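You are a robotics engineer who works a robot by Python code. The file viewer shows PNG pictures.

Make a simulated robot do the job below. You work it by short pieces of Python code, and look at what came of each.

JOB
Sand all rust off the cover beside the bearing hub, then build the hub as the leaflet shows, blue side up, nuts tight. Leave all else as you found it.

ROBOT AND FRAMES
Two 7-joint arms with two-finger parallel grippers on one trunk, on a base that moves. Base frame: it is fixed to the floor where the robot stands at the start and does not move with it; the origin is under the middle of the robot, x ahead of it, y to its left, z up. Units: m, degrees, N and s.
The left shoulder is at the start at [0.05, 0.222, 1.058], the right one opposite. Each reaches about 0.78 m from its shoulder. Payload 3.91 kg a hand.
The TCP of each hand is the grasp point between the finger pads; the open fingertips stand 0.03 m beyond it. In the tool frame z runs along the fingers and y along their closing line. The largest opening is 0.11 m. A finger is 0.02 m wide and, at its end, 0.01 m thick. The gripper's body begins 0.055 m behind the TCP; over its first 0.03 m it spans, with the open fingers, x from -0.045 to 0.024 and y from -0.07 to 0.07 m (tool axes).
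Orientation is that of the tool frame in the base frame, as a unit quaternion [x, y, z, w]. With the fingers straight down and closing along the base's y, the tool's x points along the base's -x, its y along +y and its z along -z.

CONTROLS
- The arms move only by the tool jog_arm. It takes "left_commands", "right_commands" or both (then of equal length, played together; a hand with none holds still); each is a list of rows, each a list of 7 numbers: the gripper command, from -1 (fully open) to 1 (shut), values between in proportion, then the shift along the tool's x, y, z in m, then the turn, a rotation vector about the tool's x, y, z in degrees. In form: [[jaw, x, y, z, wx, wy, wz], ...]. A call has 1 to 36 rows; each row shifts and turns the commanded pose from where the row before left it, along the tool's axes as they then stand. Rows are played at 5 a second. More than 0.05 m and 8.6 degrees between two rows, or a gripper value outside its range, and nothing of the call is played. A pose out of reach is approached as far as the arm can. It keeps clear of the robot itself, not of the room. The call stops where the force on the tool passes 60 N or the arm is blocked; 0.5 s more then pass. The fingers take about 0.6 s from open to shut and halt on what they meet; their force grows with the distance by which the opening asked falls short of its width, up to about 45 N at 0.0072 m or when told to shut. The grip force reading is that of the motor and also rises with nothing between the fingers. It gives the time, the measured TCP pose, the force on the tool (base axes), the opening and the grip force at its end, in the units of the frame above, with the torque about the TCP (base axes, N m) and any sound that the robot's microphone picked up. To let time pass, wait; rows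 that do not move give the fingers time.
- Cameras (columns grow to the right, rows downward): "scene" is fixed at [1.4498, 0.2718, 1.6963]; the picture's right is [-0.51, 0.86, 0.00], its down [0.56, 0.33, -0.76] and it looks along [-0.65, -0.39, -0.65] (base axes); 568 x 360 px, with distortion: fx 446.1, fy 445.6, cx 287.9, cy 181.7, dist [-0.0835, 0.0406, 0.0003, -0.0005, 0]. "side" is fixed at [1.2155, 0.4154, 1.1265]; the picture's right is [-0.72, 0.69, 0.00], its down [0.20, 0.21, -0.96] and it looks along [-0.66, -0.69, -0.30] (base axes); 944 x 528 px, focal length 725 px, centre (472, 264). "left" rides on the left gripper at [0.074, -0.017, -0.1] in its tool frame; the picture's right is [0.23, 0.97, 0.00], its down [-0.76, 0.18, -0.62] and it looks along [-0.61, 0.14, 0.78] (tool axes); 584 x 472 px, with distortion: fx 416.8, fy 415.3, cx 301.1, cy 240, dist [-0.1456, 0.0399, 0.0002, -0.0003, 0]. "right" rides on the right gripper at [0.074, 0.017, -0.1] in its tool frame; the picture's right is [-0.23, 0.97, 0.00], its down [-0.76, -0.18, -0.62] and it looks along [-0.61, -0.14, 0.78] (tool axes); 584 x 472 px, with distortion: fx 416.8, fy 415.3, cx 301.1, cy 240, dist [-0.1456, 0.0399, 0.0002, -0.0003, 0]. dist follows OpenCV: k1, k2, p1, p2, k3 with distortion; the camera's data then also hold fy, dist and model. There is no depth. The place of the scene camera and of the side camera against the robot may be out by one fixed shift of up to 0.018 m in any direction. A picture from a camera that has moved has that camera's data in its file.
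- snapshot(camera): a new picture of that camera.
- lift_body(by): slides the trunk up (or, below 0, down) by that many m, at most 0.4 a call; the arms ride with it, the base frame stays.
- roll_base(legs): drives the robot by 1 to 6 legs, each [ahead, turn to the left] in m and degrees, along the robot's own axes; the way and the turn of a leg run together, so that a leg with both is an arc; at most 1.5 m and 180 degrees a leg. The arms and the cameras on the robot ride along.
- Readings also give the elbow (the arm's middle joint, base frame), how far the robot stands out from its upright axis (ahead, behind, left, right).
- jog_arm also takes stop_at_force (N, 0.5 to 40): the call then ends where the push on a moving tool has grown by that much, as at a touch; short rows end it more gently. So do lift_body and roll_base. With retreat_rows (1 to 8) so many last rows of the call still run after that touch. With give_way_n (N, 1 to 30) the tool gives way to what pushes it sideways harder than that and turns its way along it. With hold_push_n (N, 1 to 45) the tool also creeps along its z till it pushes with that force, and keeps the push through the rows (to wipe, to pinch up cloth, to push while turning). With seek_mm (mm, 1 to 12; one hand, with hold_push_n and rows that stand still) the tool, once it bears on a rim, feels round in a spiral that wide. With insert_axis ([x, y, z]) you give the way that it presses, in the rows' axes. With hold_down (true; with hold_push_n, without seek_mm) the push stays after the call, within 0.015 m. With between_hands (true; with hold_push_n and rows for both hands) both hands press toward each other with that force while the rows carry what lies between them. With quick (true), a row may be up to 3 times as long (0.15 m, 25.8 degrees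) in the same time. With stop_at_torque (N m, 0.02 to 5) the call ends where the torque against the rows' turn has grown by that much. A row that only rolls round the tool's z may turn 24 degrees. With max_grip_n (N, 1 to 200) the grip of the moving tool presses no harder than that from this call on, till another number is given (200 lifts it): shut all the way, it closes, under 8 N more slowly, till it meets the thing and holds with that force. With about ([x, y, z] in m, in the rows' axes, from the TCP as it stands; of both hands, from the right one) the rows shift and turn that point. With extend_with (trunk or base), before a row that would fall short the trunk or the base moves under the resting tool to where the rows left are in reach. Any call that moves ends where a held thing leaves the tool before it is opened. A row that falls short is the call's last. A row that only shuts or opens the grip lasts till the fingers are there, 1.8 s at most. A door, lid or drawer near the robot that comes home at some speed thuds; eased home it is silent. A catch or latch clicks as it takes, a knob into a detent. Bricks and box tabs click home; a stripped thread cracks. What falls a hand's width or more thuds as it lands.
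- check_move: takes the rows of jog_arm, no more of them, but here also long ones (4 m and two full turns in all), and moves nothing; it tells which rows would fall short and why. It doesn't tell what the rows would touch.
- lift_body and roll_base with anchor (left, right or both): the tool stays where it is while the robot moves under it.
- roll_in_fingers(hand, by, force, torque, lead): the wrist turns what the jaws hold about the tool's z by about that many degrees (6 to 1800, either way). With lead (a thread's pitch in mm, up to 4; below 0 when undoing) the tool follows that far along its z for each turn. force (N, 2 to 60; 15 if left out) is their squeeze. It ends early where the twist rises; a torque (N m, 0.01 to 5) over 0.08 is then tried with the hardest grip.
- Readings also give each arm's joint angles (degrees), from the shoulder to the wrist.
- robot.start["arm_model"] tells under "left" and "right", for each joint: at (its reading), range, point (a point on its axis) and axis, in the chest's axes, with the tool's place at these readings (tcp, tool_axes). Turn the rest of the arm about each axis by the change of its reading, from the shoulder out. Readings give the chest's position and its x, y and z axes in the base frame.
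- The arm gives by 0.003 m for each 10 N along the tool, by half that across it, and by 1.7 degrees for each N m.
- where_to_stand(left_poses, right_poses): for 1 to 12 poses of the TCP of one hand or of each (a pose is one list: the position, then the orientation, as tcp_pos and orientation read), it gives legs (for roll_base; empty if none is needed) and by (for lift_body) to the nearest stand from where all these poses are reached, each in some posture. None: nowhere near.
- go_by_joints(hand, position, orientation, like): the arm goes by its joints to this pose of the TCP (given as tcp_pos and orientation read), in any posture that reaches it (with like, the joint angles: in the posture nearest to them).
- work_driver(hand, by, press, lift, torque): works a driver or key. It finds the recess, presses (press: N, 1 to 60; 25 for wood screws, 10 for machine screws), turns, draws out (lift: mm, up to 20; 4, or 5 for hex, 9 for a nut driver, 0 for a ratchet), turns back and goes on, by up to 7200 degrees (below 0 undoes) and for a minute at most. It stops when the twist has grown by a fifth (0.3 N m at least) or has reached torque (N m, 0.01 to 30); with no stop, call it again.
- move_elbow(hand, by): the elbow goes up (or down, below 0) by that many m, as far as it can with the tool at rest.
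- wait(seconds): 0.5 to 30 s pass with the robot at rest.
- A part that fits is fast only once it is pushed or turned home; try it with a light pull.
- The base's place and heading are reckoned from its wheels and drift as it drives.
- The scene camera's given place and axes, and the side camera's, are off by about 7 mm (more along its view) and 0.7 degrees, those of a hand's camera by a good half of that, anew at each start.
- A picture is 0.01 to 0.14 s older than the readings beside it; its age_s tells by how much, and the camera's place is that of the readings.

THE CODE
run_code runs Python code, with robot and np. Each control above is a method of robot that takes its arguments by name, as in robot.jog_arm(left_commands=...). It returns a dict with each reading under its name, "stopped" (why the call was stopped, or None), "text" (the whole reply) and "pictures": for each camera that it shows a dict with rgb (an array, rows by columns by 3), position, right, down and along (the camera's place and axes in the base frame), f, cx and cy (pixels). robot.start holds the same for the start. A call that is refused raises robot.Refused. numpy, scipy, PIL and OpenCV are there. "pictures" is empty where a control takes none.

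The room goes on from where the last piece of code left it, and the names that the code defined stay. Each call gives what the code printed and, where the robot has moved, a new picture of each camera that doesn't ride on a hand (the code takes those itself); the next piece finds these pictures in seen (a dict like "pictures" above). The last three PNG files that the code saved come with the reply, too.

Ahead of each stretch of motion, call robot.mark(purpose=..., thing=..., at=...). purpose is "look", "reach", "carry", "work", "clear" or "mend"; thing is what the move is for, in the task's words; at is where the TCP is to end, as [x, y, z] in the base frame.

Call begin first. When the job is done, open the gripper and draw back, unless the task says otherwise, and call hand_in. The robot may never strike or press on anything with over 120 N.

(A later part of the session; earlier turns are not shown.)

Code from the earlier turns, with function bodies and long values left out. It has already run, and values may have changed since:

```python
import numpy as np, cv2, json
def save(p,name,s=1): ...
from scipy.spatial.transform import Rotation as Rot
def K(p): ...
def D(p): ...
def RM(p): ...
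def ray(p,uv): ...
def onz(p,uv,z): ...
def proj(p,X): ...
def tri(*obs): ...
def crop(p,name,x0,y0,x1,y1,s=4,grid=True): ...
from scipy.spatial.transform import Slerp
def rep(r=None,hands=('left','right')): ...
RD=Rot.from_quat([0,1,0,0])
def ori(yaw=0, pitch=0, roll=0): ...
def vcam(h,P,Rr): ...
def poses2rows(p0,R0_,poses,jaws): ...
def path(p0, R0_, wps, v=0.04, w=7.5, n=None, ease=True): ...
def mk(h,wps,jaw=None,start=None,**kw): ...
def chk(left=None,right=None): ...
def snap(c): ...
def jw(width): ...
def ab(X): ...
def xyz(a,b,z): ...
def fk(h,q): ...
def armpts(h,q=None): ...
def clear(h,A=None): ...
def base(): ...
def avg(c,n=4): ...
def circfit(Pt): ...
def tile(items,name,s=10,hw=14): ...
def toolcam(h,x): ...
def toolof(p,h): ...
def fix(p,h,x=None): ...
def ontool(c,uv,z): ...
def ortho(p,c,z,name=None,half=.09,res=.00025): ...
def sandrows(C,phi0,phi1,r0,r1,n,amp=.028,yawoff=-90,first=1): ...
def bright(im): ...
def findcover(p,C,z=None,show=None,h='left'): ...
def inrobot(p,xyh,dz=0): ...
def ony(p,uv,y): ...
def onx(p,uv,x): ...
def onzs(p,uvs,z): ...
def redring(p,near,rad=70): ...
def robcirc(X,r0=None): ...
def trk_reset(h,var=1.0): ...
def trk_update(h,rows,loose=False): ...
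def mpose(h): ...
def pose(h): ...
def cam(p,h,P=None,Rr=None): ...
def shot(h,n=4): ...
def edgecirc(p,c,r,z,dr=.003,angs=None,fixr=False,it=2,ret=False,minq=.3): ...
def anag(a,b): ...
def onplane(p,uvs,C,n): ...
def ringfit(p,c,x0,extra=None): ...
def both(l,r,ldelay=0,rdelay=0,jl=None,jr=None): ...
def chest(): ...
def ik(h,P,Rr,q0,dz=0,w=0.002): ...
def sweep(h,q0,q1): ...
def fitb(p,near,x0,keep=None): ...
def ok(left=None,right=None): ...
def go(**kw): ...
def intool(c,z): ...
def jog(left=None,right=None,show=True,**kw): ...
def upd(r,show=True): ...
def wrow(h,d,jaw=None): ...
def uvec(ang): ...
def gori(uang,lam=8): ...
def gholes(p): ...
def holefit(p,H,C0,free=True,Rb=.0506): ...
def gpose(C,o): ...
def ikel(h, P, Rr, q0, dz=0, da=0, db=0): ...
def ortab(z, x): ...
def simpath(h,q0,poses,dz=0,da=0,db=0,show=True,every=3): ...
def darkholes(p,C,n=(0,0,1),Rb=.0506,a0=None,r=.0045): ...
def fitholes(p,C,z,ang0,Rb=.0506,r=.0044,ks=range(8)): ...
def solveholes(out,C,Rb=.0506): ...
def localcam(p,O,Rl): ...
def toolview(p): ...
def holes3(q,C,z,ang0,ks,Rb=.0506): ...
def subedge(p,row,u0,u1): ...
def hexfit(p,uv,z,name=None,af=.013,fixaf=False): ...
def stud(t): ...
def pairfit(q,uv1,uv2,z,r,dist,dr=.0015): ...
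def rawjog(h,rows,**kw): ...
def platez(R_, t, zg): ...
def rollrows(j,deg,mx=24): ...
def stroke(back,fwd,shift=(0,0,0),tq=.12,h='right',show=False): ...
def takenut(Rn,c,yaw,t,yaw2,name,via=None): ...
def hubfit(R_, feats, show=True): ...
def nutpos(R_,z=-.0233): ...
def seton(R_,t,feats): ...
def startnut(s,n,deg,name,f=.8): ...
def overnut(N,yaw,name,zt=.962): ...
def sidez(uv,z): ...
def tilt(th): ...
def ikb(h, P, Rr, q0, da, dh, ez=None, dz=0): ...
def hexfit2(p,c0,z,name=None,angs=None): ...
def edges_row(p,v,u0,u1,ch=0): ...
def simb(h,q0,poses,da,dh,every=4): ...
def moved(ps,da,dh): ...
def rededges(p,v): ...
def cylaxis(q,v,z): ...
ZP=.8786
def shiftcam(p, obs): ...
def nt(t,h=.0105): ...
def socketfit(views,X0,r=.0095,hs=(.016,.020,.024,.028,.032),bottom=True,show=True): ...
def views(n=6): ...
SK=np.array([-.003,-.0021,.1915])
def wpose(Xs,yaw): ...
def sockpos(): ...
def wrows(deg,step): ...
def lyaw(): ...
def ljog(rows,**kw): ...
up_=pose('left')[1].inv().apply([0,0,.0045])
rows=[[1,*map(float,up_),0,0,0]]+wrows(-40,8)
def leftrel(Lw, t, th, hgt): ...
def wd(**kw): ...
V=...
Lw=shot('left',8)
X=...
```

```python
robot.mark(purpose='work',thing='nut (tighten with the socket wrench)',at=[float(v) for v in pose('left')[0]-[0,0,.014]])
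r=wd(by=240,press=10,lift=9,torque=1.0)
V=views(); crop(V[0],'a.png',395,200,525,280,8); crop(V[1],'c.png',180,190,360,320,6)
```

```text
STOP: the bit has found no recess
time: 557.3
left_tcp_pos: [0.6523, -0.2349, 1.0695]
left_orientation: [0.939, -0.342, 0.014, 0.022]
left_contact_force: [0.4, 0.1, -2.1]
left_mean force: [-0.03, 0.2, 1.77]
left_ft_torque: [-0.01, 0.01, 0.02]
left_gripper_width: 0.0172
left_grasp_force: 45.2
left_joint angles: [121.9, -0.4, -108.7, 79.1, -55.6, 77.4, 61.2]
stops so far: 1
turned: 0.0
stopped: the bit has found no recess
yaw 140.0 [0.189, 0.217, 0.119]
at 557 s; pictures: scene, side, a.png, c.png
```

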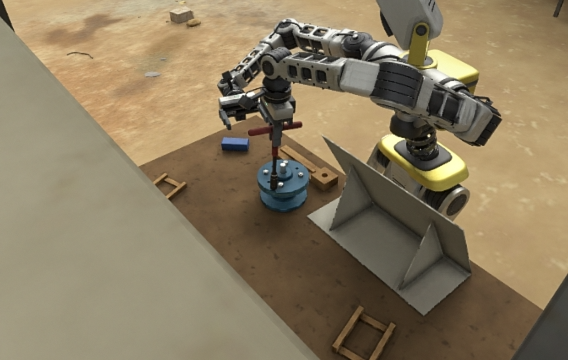

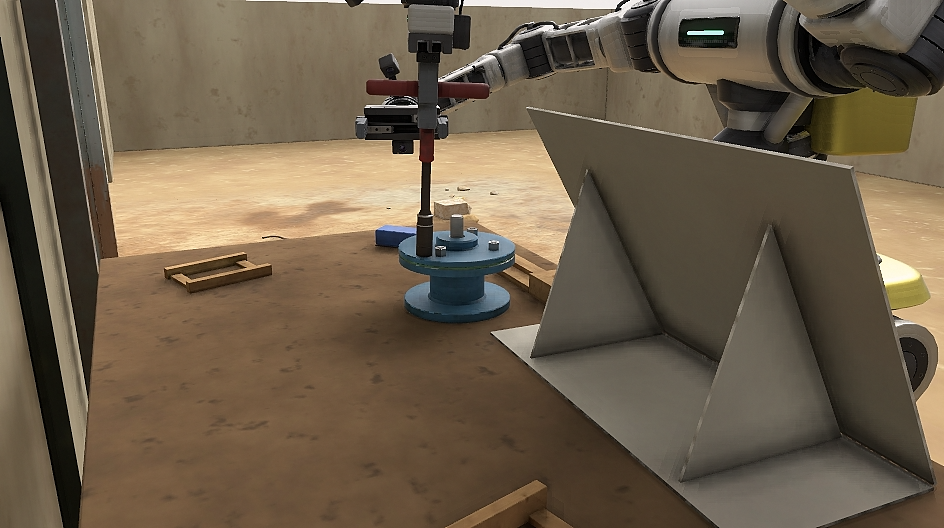

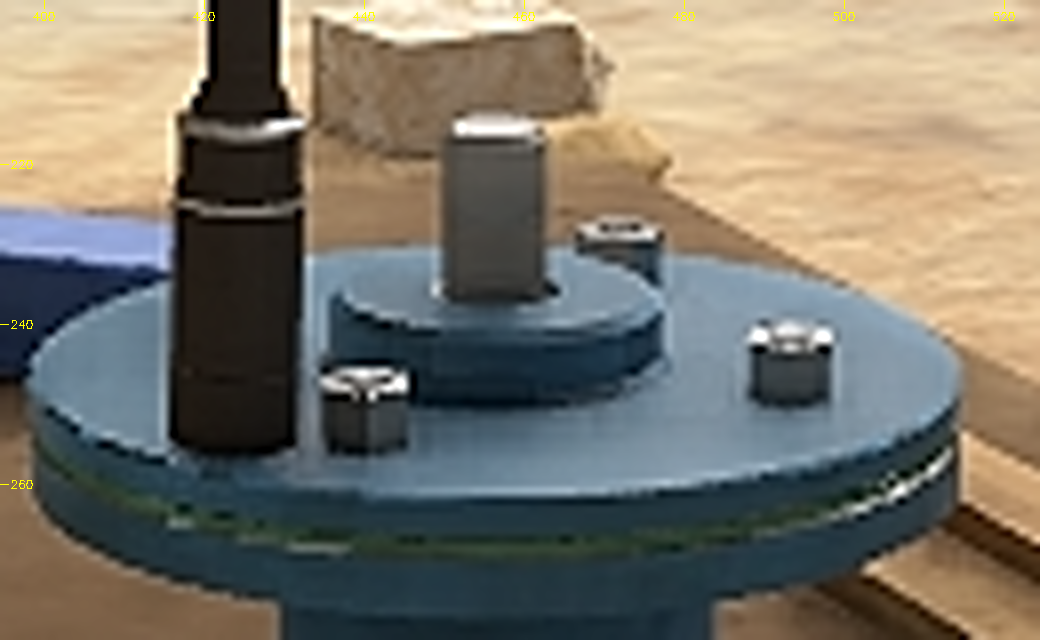

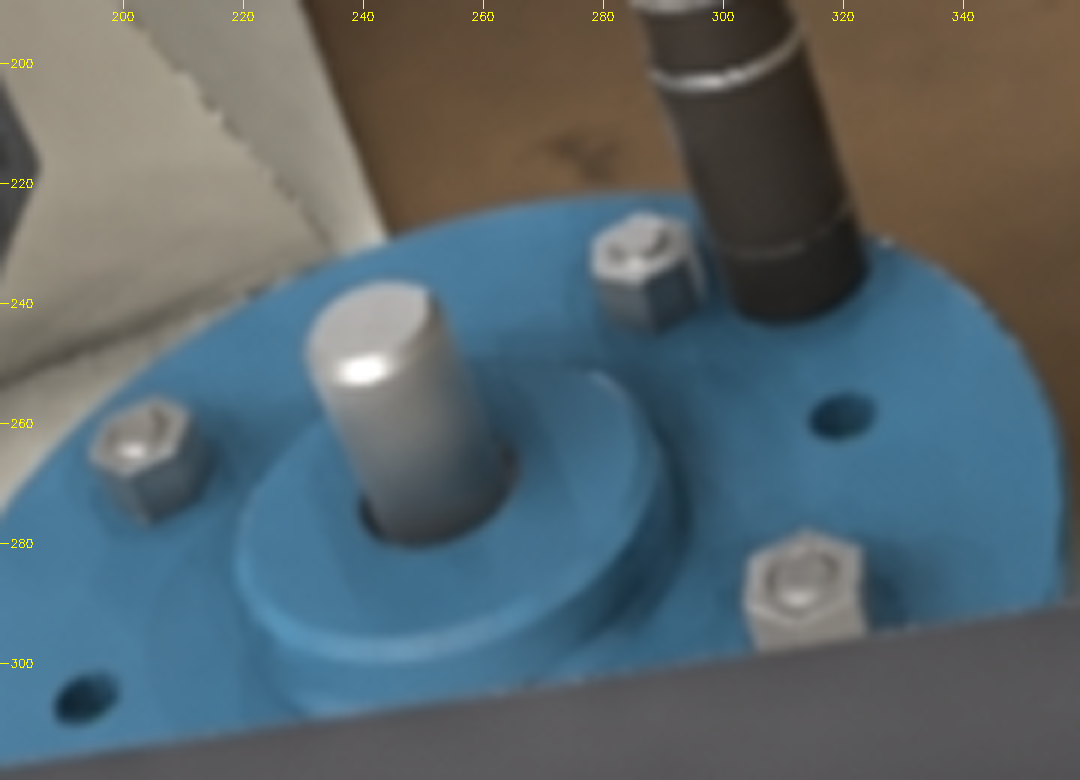

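```python
V=views(10); Sv=V[0]
def centre_u(p,v,uc,hw):
    return (subedge(p,v,int(uc-hw-4),int(uc-hw+4))+subedge(p,v,int(uc+hw-3),int(uc+hw+5)))/2
Pl,Rl=mpose('left'); print('lean',(Rl.apply([0,0,1])[:2]*57.3).round(2))
zs=np.linspace(-.06,.19,200); uv=proj(Sv,Pl+Rl.apply(np.c_[0*zs,0*zs,zs]))
for v,hw in((135,7),(150,7),(170,4.5),(185,4.5),(200,4.5),(230,8),(245,8)):
    up=np.interp(v,uv[:,1],uv[:,0]); print(v,'pred',up.round(2),'obs',round(centre_u(Sv,v,np.interp(v,[135,245],[427,423.7]),hw),2))
print('bar ends',subedge(Sv,87,360,372),subedge(Sv,91,484,495),'pred',proj(Sv,[Pl+Rl.apply([s*.069,0,-.01]) for s in(-1,1)]).round(1))
crop(Sv,'a.png',355,0,505,275,4); Lw=shot('left',8); save(bright(Lw['rgb']),'b.png',2)
print(edgecirc(toolview(Lw),[.0034,-.002],.0096,-.1905,dr=.002,angs=np.arange(120,250,3.),fixr=True,it=3))
```

```text
lean [ 0.64 -2.92]
135 pred 424.97 obs 428.12
150 pred 424.64 obs 426.43
170 pred 424.19 obs 426.06
185 pred 423.86 obs 425.18
200 pred 423.52 obs 425.01
230 pred 422.85 obs 424.44
245 pred 422.52 obs 423.7
bar ends 365.54006925357845 489.3482678659738 pred [[485.6  91. ]
 [365.7  86.5]]
(array([ 0.00317, -0.00157]), 0.0096, 43, 44)
at 557 s; pictures: a.png, b.png
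```

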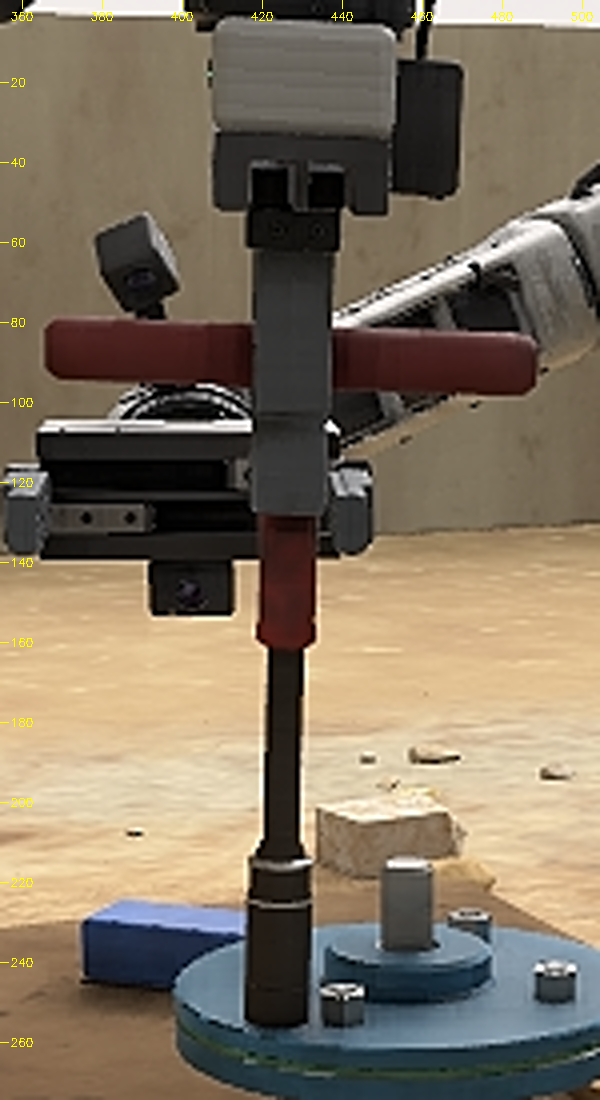

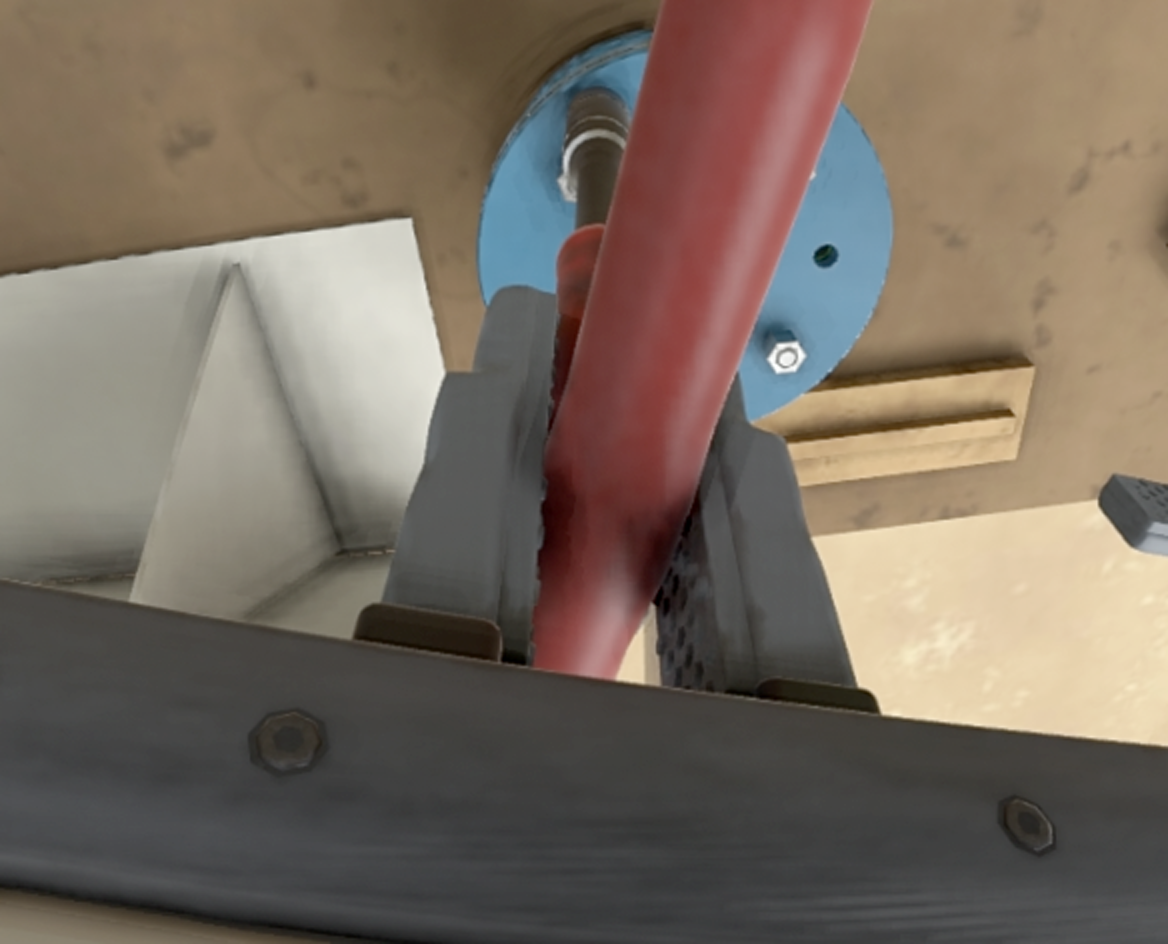

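```python
V=views(4); save(V[0],'a.png'); save(V[1],'b.png',1.5); Lw=shot('left'); save(Lw,'c.png',1.5)
```

```text
at 557 s; pictures: a.png, b.png, c.png
```

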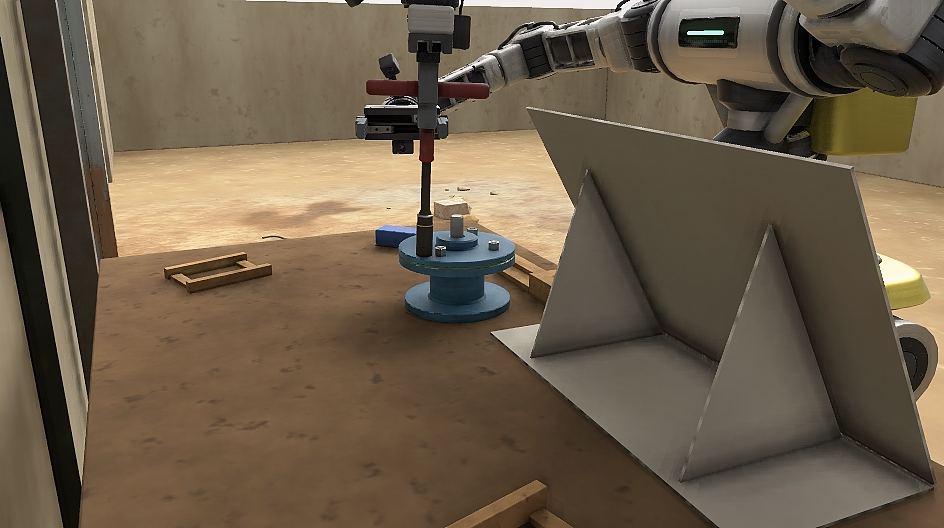

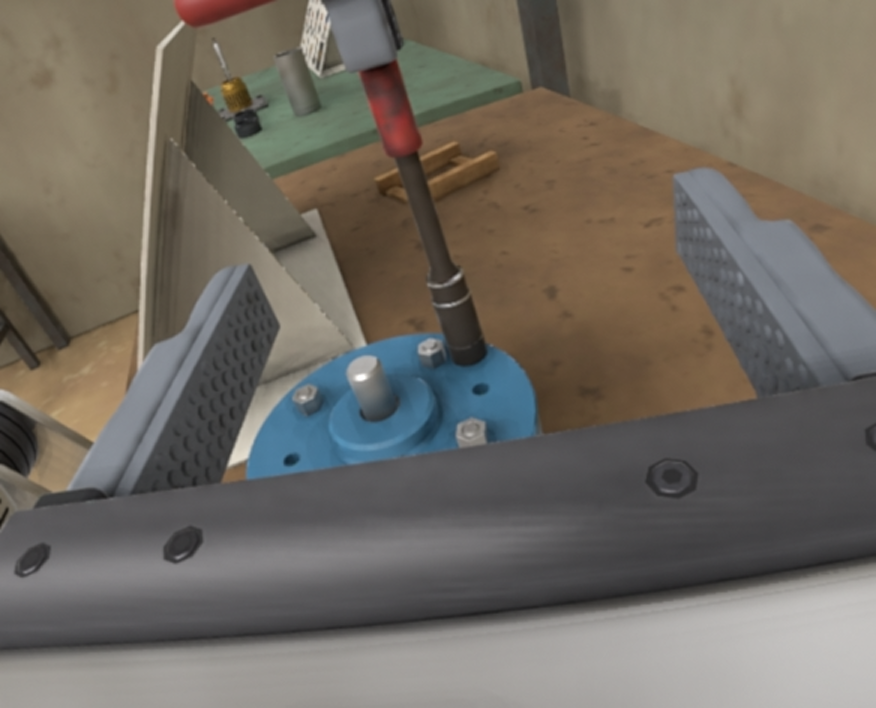

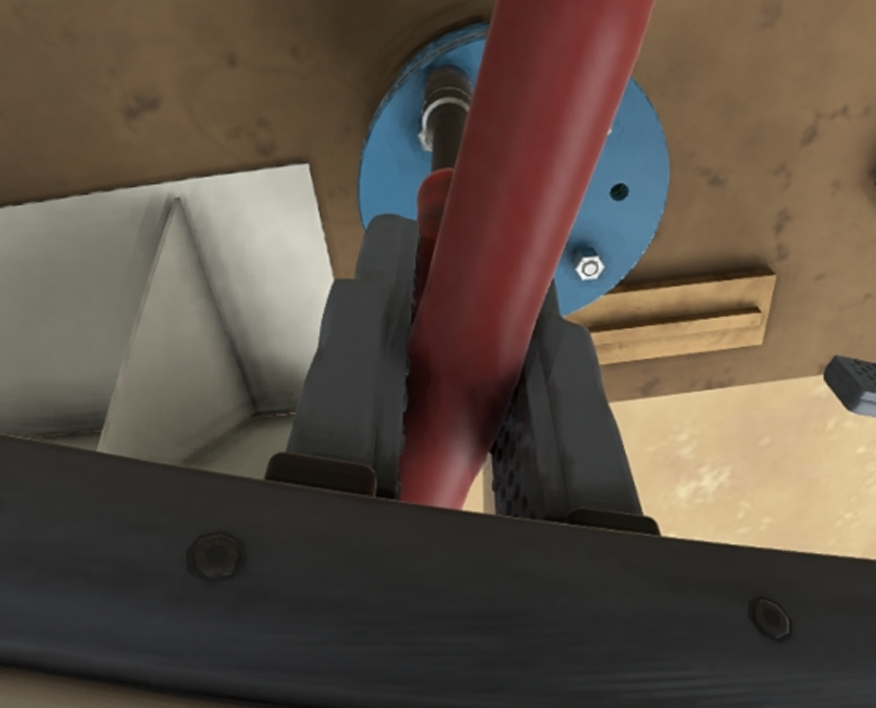

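```python
SK=np.array([0,0,.1915]); zW=np.array([0,0,1.]); RTW=Rot.identity()
trk_reset('left'); P,Rr=pose('left')
S0=P+Rr.apply(SK); print('socket now',S0.round(4),'nut',stud(43).round(4))
OFF=np.array([.002,.002])
def over(t,h,yaw,d=(0,0)): return (np.r_[stud(t)-OFF+np.array(d),1.0785+h],ori(yaw))
tg=over(43,.004,139.5)
# move described by the socket's place
def sp(S,Rq): return (np.array(S)-Rq.apply(SK),Rq)
Sg=tg[0]+tg[1].apply(SK); print(Sg)
w=[sp(S0+[0,0,.018],Rr),sp([*((S0[:2]+Sg[:2])/2),S0[2]+.021],Slerp([0,1],Rot.concatenate([Rr,tg[1]]))(.5)),sp([*Sg[:2],Sg[2]+.004],tg[1]),tg]
rows=mk('left',w,jaw=1,v=.012)
print(len(rows)); ok(left=rows)
robot.mark(purpose='mend',thing='socket wrench onto the nut',at=list(map(float,tg[0])))
ljog(rows)
print(mpose('left')[0],(mpose('left')[1]*ori(139.5).inv()).as_rotvec(degrees=True))
V=views(6); X=socketfit(V,np.r_[stud(43),ZP+.0135]); print('socket-nut',(X-nt(43,.0095))*1000)
crop(V[0],'a.png',410,200,470,265,12); crop(V[1],'b.png',250,175,320,255,10)
```

```text
socket now [ 0.6545 -0.2447  0.8783] nut [ 0.6399 -0.2284]
[ 0.63791444 -0.23035466  0.891     ]
5
t 558.6 stop None | z 1.0825 yaw 139.8 w 0.0172 F [0.0, 0.1, -2.3] T [0.01, -0.01, 0.01] J7 61.4
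[ 0.6384 -0.23    1.0825] [-0.24319446  0.33399322  0.25966729]
socket [ 0.6382 -0.2291  0.8923] n 30 rms 0.37
socket-nut [-1.70998442 -0.77083107  4.1746993 ]
at 559 s; pictures: scene, side, a.png, b.png
```

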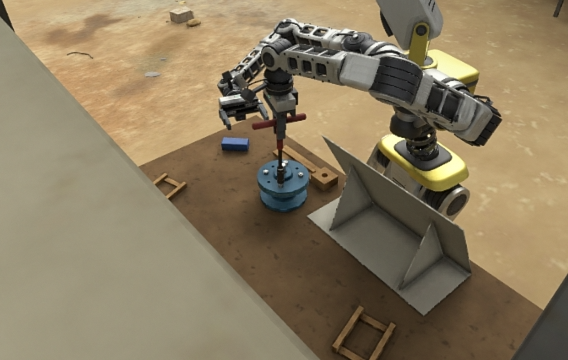

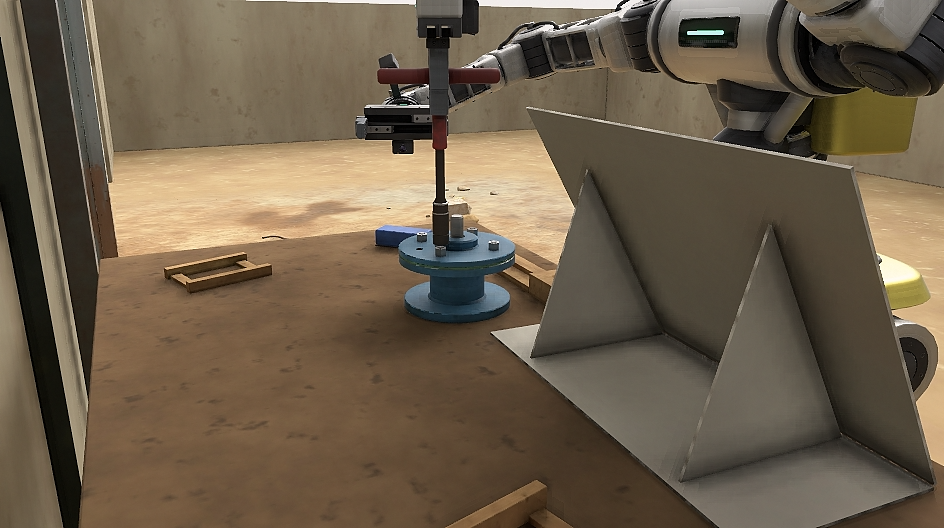

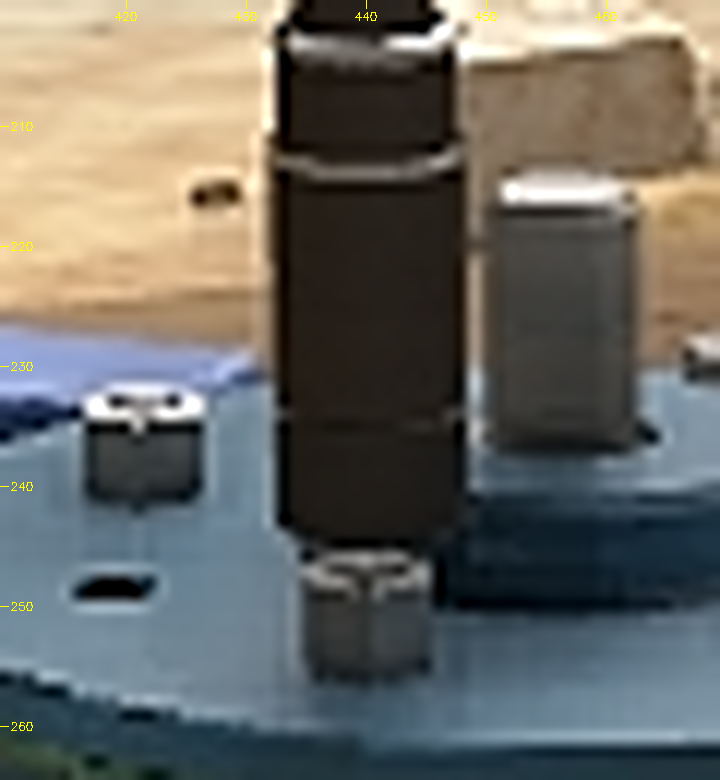

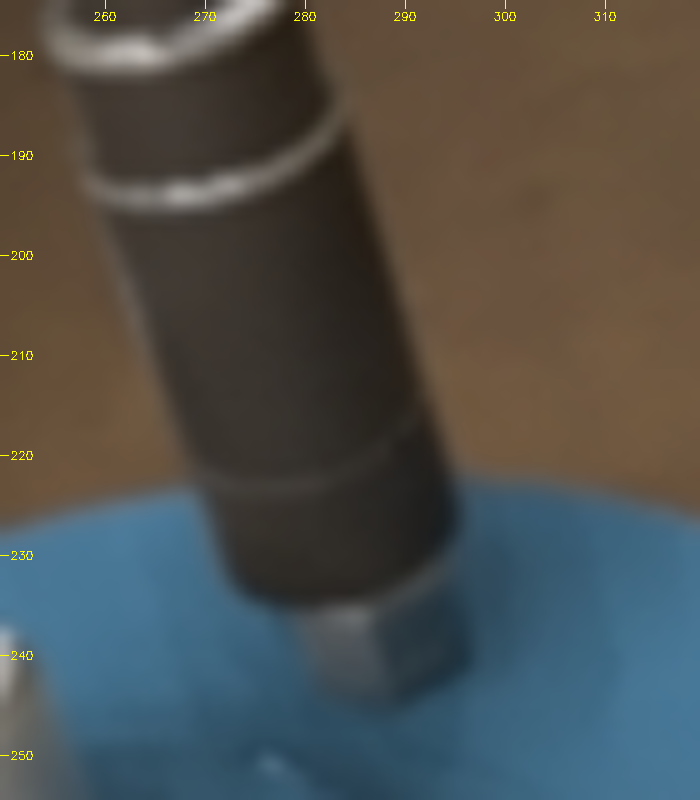

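```python
Lw=shot('left',6); save(Lw,'c.png',1.5)
SK0=SK.copy(); SK=np.array([-.0033,-.0016,.1915])
try: leftrel(Lw,43,358,.0138)
except Exception as e: print(e)
SK=SK0
print([round(centre_u(V[0],v,440.4,7.7),2) for v in(218,224,230,238,242)],[round(centre_u(V[0],v,440.3,5.2),2) for v in(250,252,254)])
crop(Lw,'a.png',240,20,400,140,6)
```

```text
hole (array([-0.02178,  0.02746]), 0.00452, 67, 120) socket (array([ 0.00319, -0.00161]), 0.0096, 39, 44) nut [ 0.0033 -0.0021] socket-nut world [-0.0002 -0.0004]
[np.float64(440.29), np.float64(440.6), np.float64(440.64), np.float64(440.6), np.float64(440.91)] [np.float64(440.05), np.float64(439.93), np.float64(440.1)]
at 559 s; pictures: c.png, a.png
```

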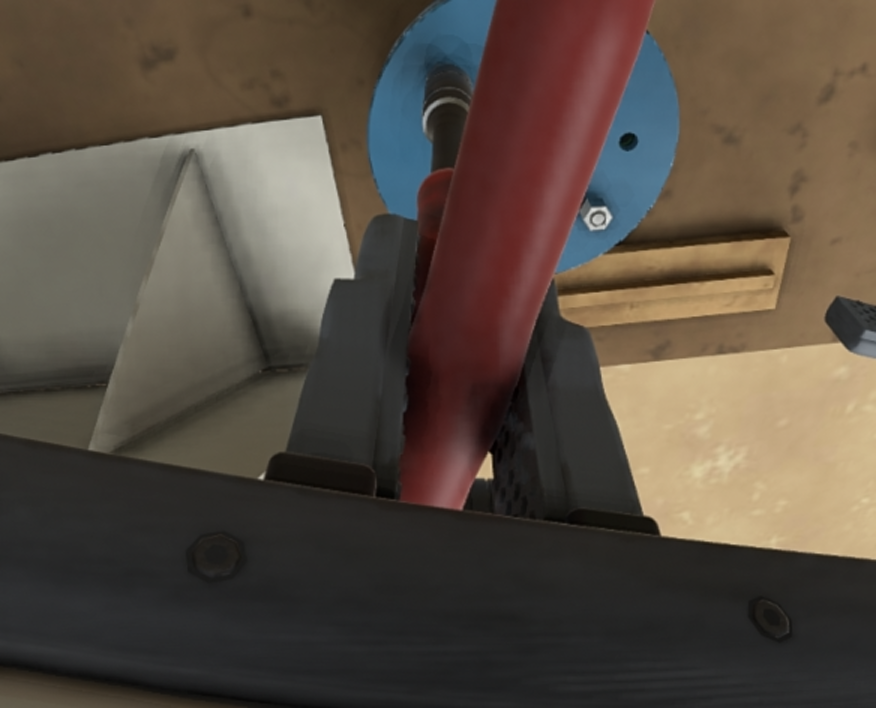

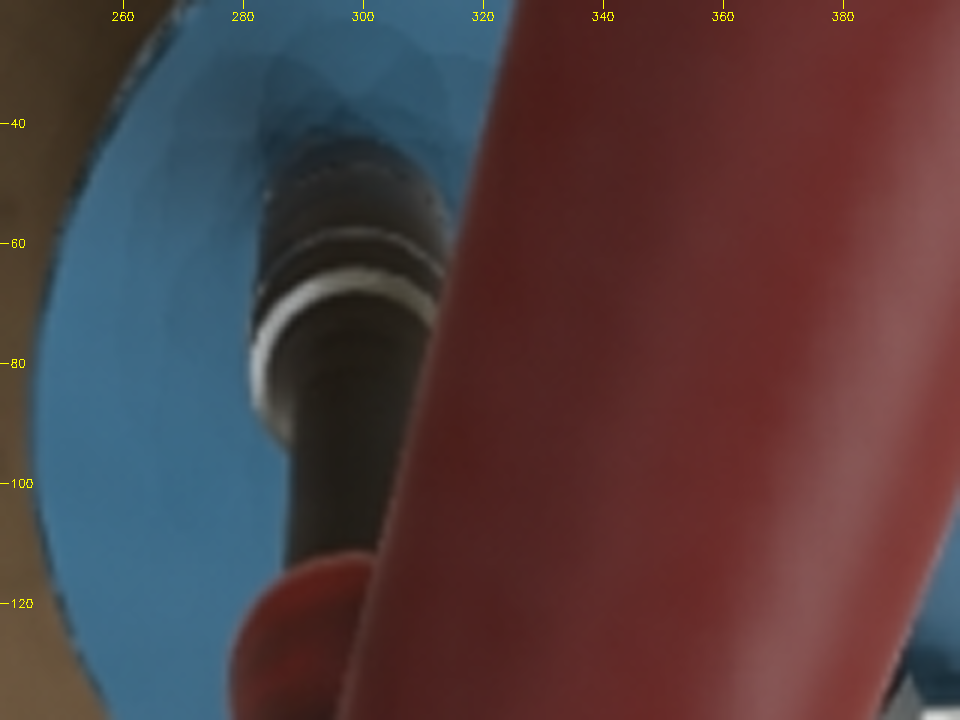

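```python
trk_reset('left')
robot.mark(purpose='work',thing='socket wrench onto the nut',at=[0.6393,-0.2295,1.070])
rows=[wrow('left',[.0009,.0005,-.002],1),wrow('left',[0,0,-.001],1)]+[wrow('left',[0,0,-.0005],1)]*8
r=ljog(rows,stop_at_force=1.2)
print(mpose('left')[0],(mpose('left')[1]*ori(139.5).inv()).as_rotvec(degrees=True))
V=views(6); X=socketfit(V,np.r_[stud(43),ZP+.0095]); print('socket-nut',(X-nt(43,.0095))*1000)
print([round(centre_u(V[0],v,440.4,7.7),2) for v in(224,230,238,242)])
crop(V[0],'a.png',410,200,470,265,12); crop(V[1],'b.png',250,175,320,255,10)
def lrel(t,th,hgt):
    global SK
    Lw=shot('left',6); SK0=SK.copy(); SK=np.array([-.0033,-.0016,.1915])
    try: leftrel(Lw,t,th,hgt)
    except Exception as e: print(e)
    SK=SK0; return Lw
Lw=lrel(43,358,.0095)
```

```text
t 560.0 stop stopped in row 5 (left hand): the force on the tool changed by as much as was asked; the commanded pose now lies on the row's line, as far along as the tool got | z 1.0784 yaw 139.8 w 0.0172 F [-1.0, 0.2, -2.5] T [0.03, -0.02, 0.0] J7 61.5
[ 0.6398 -0.2297  1.0784] [-0.28285557  0.22648807  0.25966755]
socket [ 0.6397 -0.228   0.8878] n 30 rms 0.44
socket-nut [-0.25345664  0.35419589 -0.28737924]
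[np.float64(440.18), np.float64(440.48), np.float64(440.48), np.float64(440.11)]
hole (array([-0.02123,  0.02745]), 0.00375, 61, 120) socket (array([ 0.00322, -0.00158]), 0.0096, 37, 44) nut [ 0.0038 -0.0021] socket-nut world [ 0.0002 -0.0008]
at 560 s; pictures: scene, side, a.png, b.png
```

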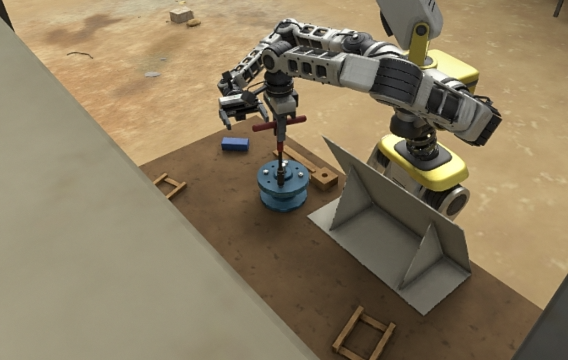

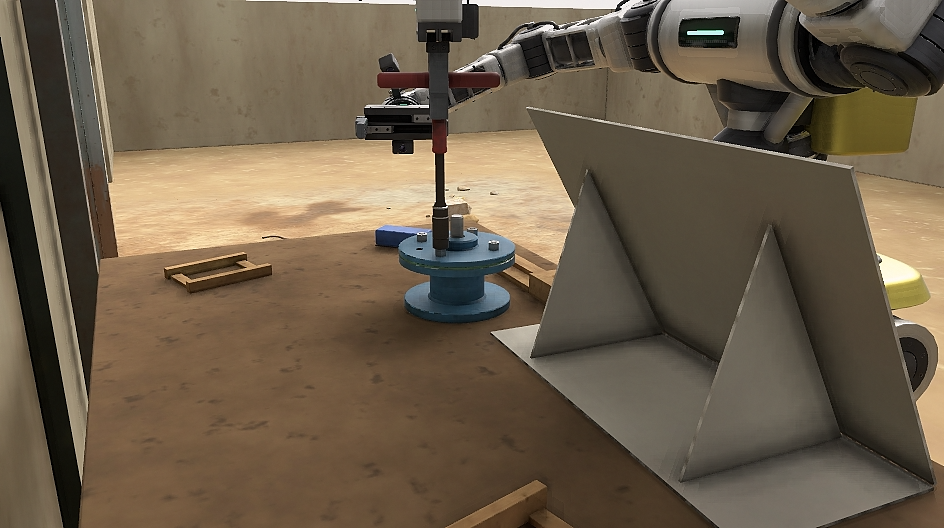

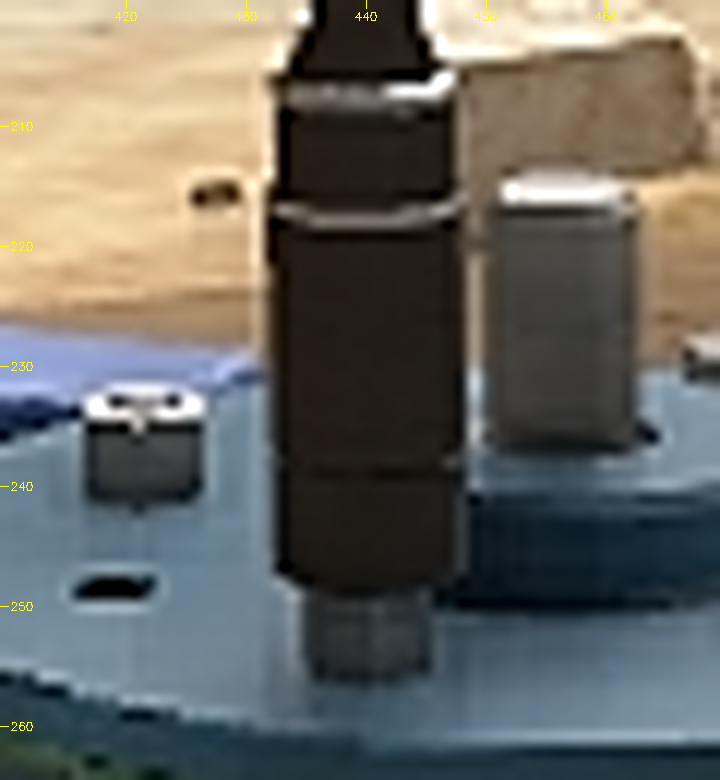

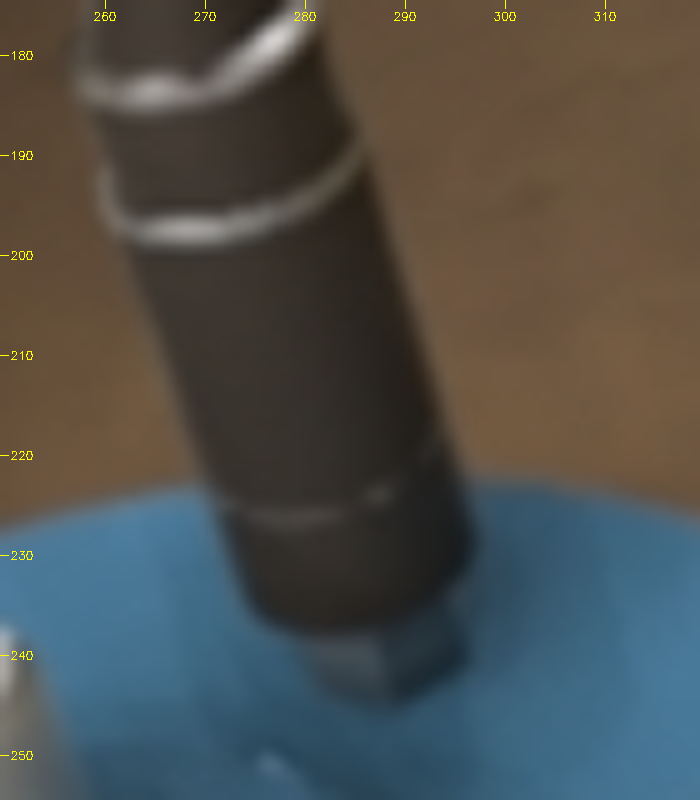

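```python
def wiggle(n=24,r0=.0006,r1=.0014,per=6,dith=3.,dper=10):
    pts=[np.zeros(3)]
    for i in range(1,n+1):
        r=r0+(r1-r0)*i/n if i<n else 0
        a=2*np.pi*i/per
        pts.append(np.array([r*np.cos(a),r*np.sin(a),dith*np.sin(2*np.pi*i/dper) if i<n else 0]))
    rows=[]
    for i in range(n):
        d=Rot.from_euler('z',-pts[i][2],degrees=True).apply([*(pts[i+1]-pts[i])[:2],0])
        rows.append([1,float(d[0]),float(d[1]),0,0,0,float(pts[i+1][2]-pts[i][2])])
    return rows
r=ljog(wiggle(),hold_push_n=2)
print(r['text'])
V=views(6); crop(V[0],'a.png',410,200,470,265,12); crop(V[1],'b.png',250,175,320,255,10)
```

```text
t 565.3 stop None | z 1.0779 yaw 139.9 w 0.0172 F [0.0, 0.8, 1.1] T [0.05, -0.01, 0.02] J7 61.6
time: 565.3
left_tcp_pos: [0.6385, -0.2304, 1.0779]
left_orientation: [0.939, -0.343, -0.001, 0.0]
left_contact_force: [0.0, 0.8, 1.1]
left_ft_torque: [0.05, -0.01, 0.02]
left_gripper_width: 0.0172
left_grasp_force: 44.7
left_joint angles: [122.4, -2.0, -107.2, 77.6, -53.8, 81.7, 61.6]
left_elbow: [0.6826, 0.0522, 1.3009]
right_tcp_pos: [0.5648, -0.3859, 1.0166]
right_orientation: [0.641, 0.3, 0.641, -0.297]
right_contact_force: [-0.8, 0.5, 0.4]
right_ft_torque: [0.0, -0.06, -0.04]
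right_gripper_width: 0.0993
right_grasp_force: 0.0
right_joint angles: [67.2, 77.8, -87.7, 97.0, 3.5, 61.3, -112.2]
right_elbow: [0.1776, -0.4672, 1.1126]
left joints allow a turn about the tool's z of: [240.0, -140.0]
trunk travel left (down, up): [-0.386, 0.096]
robot x, y, heading: [0.3231, 0.0384, -30.0]
stands out: [0.51, 0.293, 0.293, 0.565]
chest position: [0.3235, 0.0365, 1.1444]
chest axes: [[0.867, -0.4983, 0.0], [0.4983, 0.867, 0.0], [0.0, 0.0, 1.0]]
stops so far: 1
at 565 s; pictures: scene, side, a.png, b.png
```

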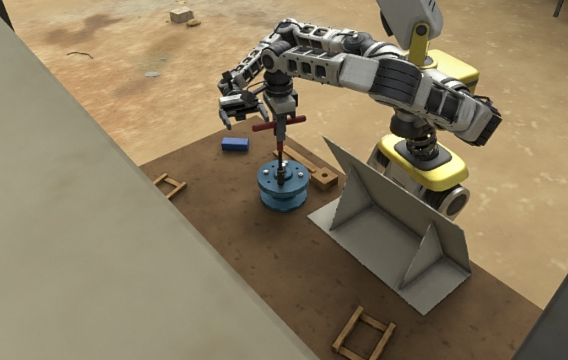

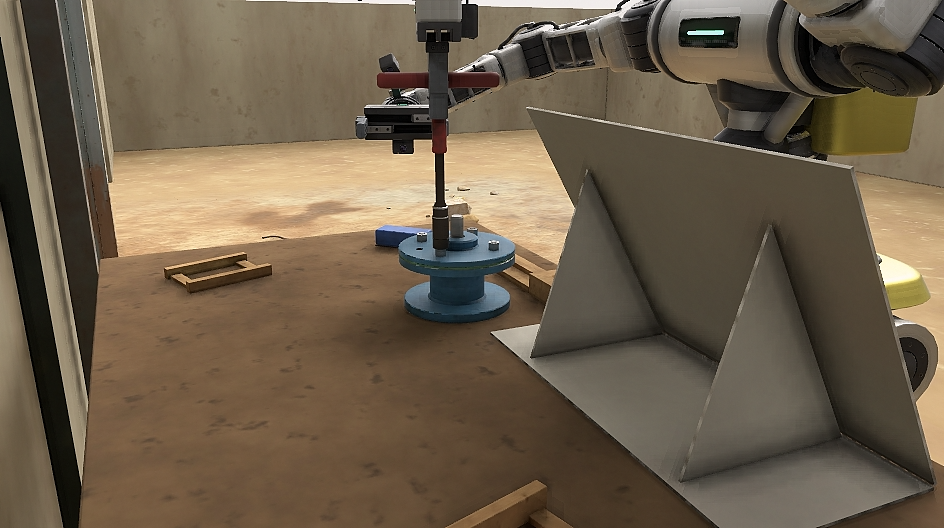

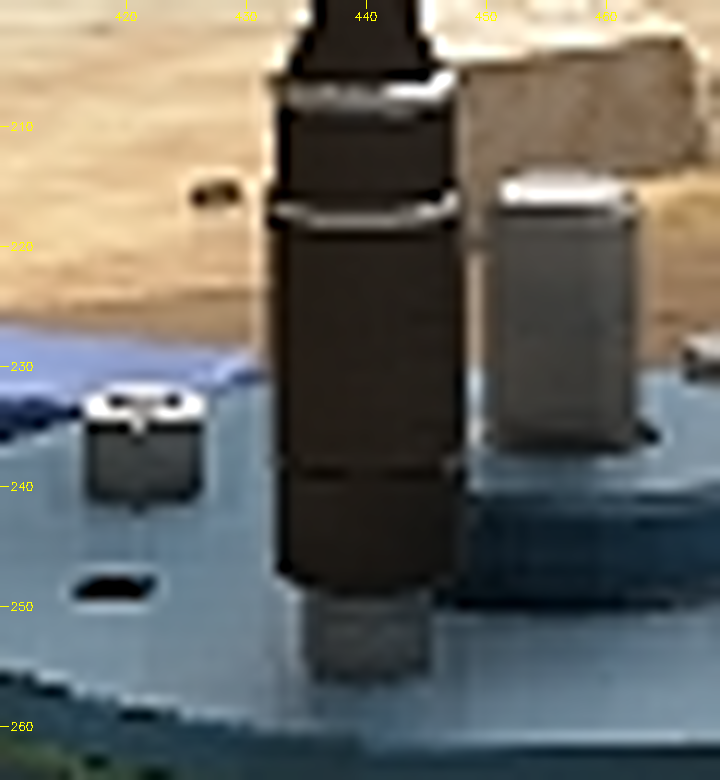

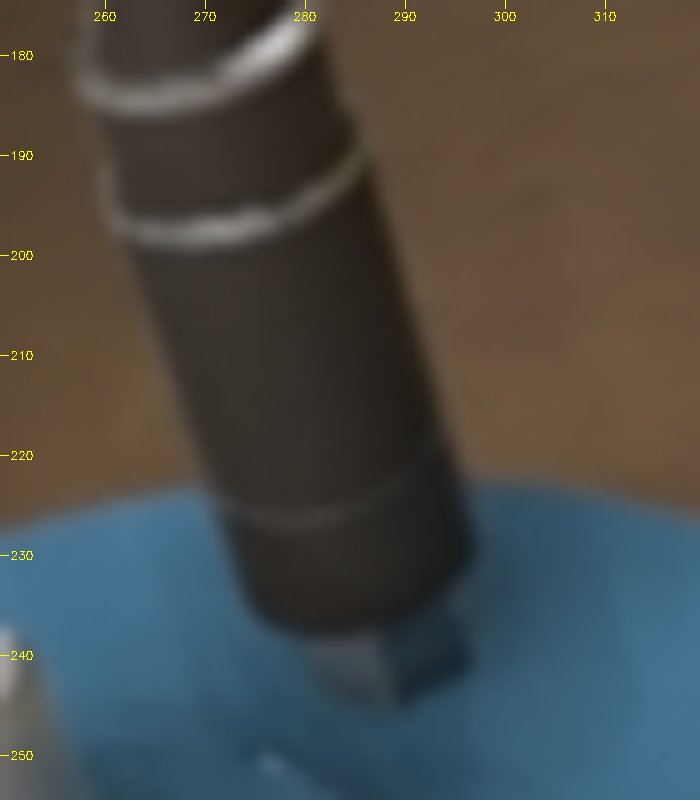

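```python
V=views(12)
crop(bright(V[0]['rgb']),'a.png',425,232,457,262,24); crop(bright(V[1]['rgb']),'b.png',266,218,304,252,22)
print(np.asarray(V[0]['rgb'])[250:256,432:449].mean(2).round().astype(int))
X=socketfit(V,np.r_[stud(43),ZP+.0095]); print('socket-nut',(X-nt(43,.0095))*1000)
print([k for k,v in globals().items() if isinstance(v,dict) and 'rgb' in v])
```

```text
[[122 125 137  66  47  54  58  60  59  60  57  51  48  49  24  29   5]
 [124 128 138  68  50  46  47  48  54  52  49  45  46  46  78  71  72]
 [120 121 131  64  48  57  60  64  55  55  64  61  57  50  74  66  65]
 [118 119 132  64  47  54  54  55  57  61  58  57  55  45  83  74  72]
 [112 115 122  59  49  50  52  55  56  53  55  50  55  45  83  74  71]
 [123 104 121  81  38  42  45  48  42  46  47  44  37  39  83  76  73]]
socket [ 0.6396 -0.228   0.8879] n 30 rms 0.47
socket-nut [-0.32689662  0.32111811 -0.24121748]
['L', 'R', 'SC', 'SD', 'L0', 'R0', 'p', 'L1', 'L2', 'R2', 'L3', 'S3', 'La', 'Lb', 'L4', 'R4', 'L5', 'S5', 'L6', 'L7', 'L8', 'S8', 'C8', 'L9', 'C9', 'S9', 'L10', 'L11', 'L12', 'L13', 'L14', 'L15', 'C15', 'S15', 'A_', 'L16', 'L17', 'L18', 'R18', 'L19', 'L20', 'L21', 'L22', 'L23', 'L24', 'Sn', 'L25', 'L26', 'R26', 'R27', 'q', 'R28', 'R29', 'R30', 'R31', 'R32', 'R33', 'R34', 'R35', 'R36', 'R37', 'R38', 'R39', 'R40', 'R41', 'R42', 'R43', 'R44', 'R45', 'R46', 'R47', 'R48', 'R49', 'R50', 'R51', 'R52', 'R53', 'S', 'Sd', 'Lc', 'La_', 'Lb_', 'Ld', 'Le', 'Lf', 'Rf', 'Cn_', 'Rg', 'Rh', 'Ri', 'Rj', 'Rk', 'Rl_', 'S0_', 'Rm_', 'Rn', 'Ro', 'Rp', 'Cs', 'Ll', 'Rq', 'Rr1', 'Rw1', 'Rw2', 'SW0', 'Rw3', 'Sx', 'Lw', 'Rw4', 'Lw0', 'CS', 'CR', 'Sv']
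at 565 s; pictures: a.png, b.png
```

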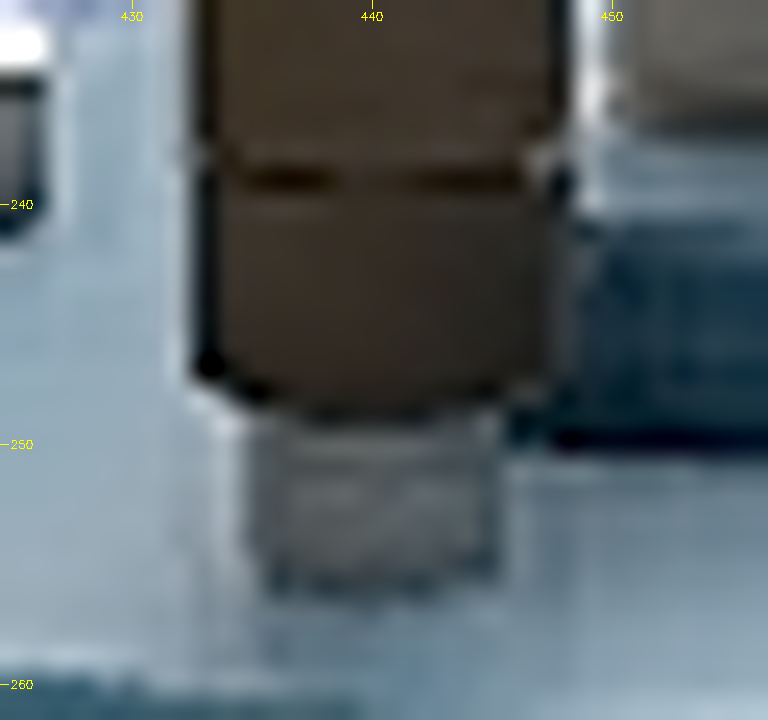

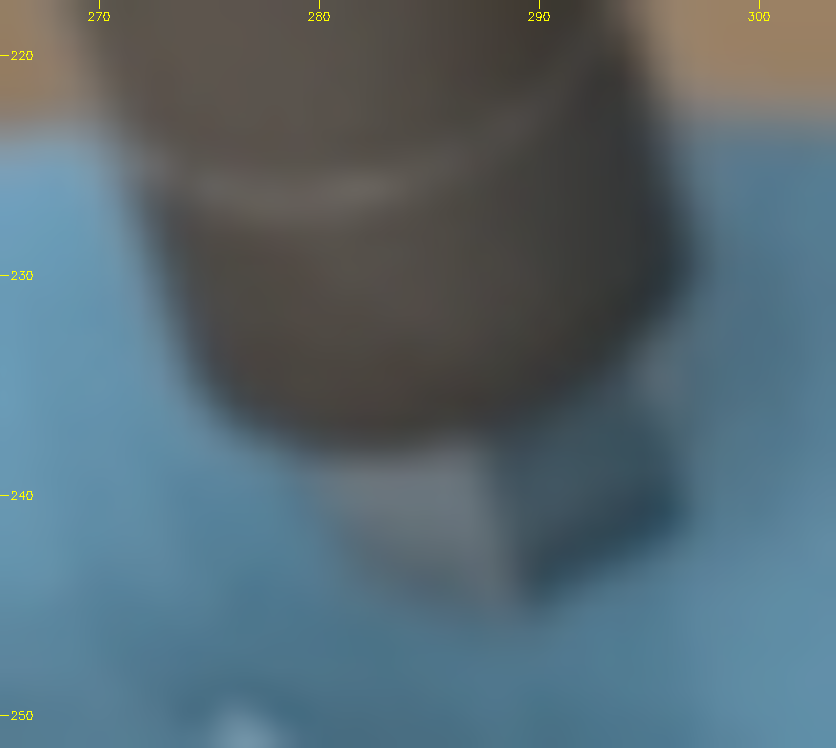

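```python
r=ljog(wrows(66,3),hold_push_n=5,stop_at_torque=.35)
print(mpose('left')[0],clear('left'))
V=views(6); crop(V[0],'a.png',410,200,470,265,12); crop(V[1],'b.png',250,175,320,255,10)
X=socketfit(V,np.r_[stud(43),ZP+.0095]); print('socket-nut',(X-nt(43,.0095))*1000)
```

```text
t 570.2 stop None | z 1.0785 yaw 73.7 w 0.0172 F [0.6, 0.1, 2.3] T [0.04, -0.08, 0.03] J7 -0.4
[ 0.6381 -0.2307  1.0785] [0.172, 0.211, 0.111]
socket [ 0.6408 -0.2279  0.8879] n 30 rms 0.46
socket-nut [ 0.87152028  0.43466137 -0.24064597]
at 570 s; pictures: scene, side, a.png, b.png
```

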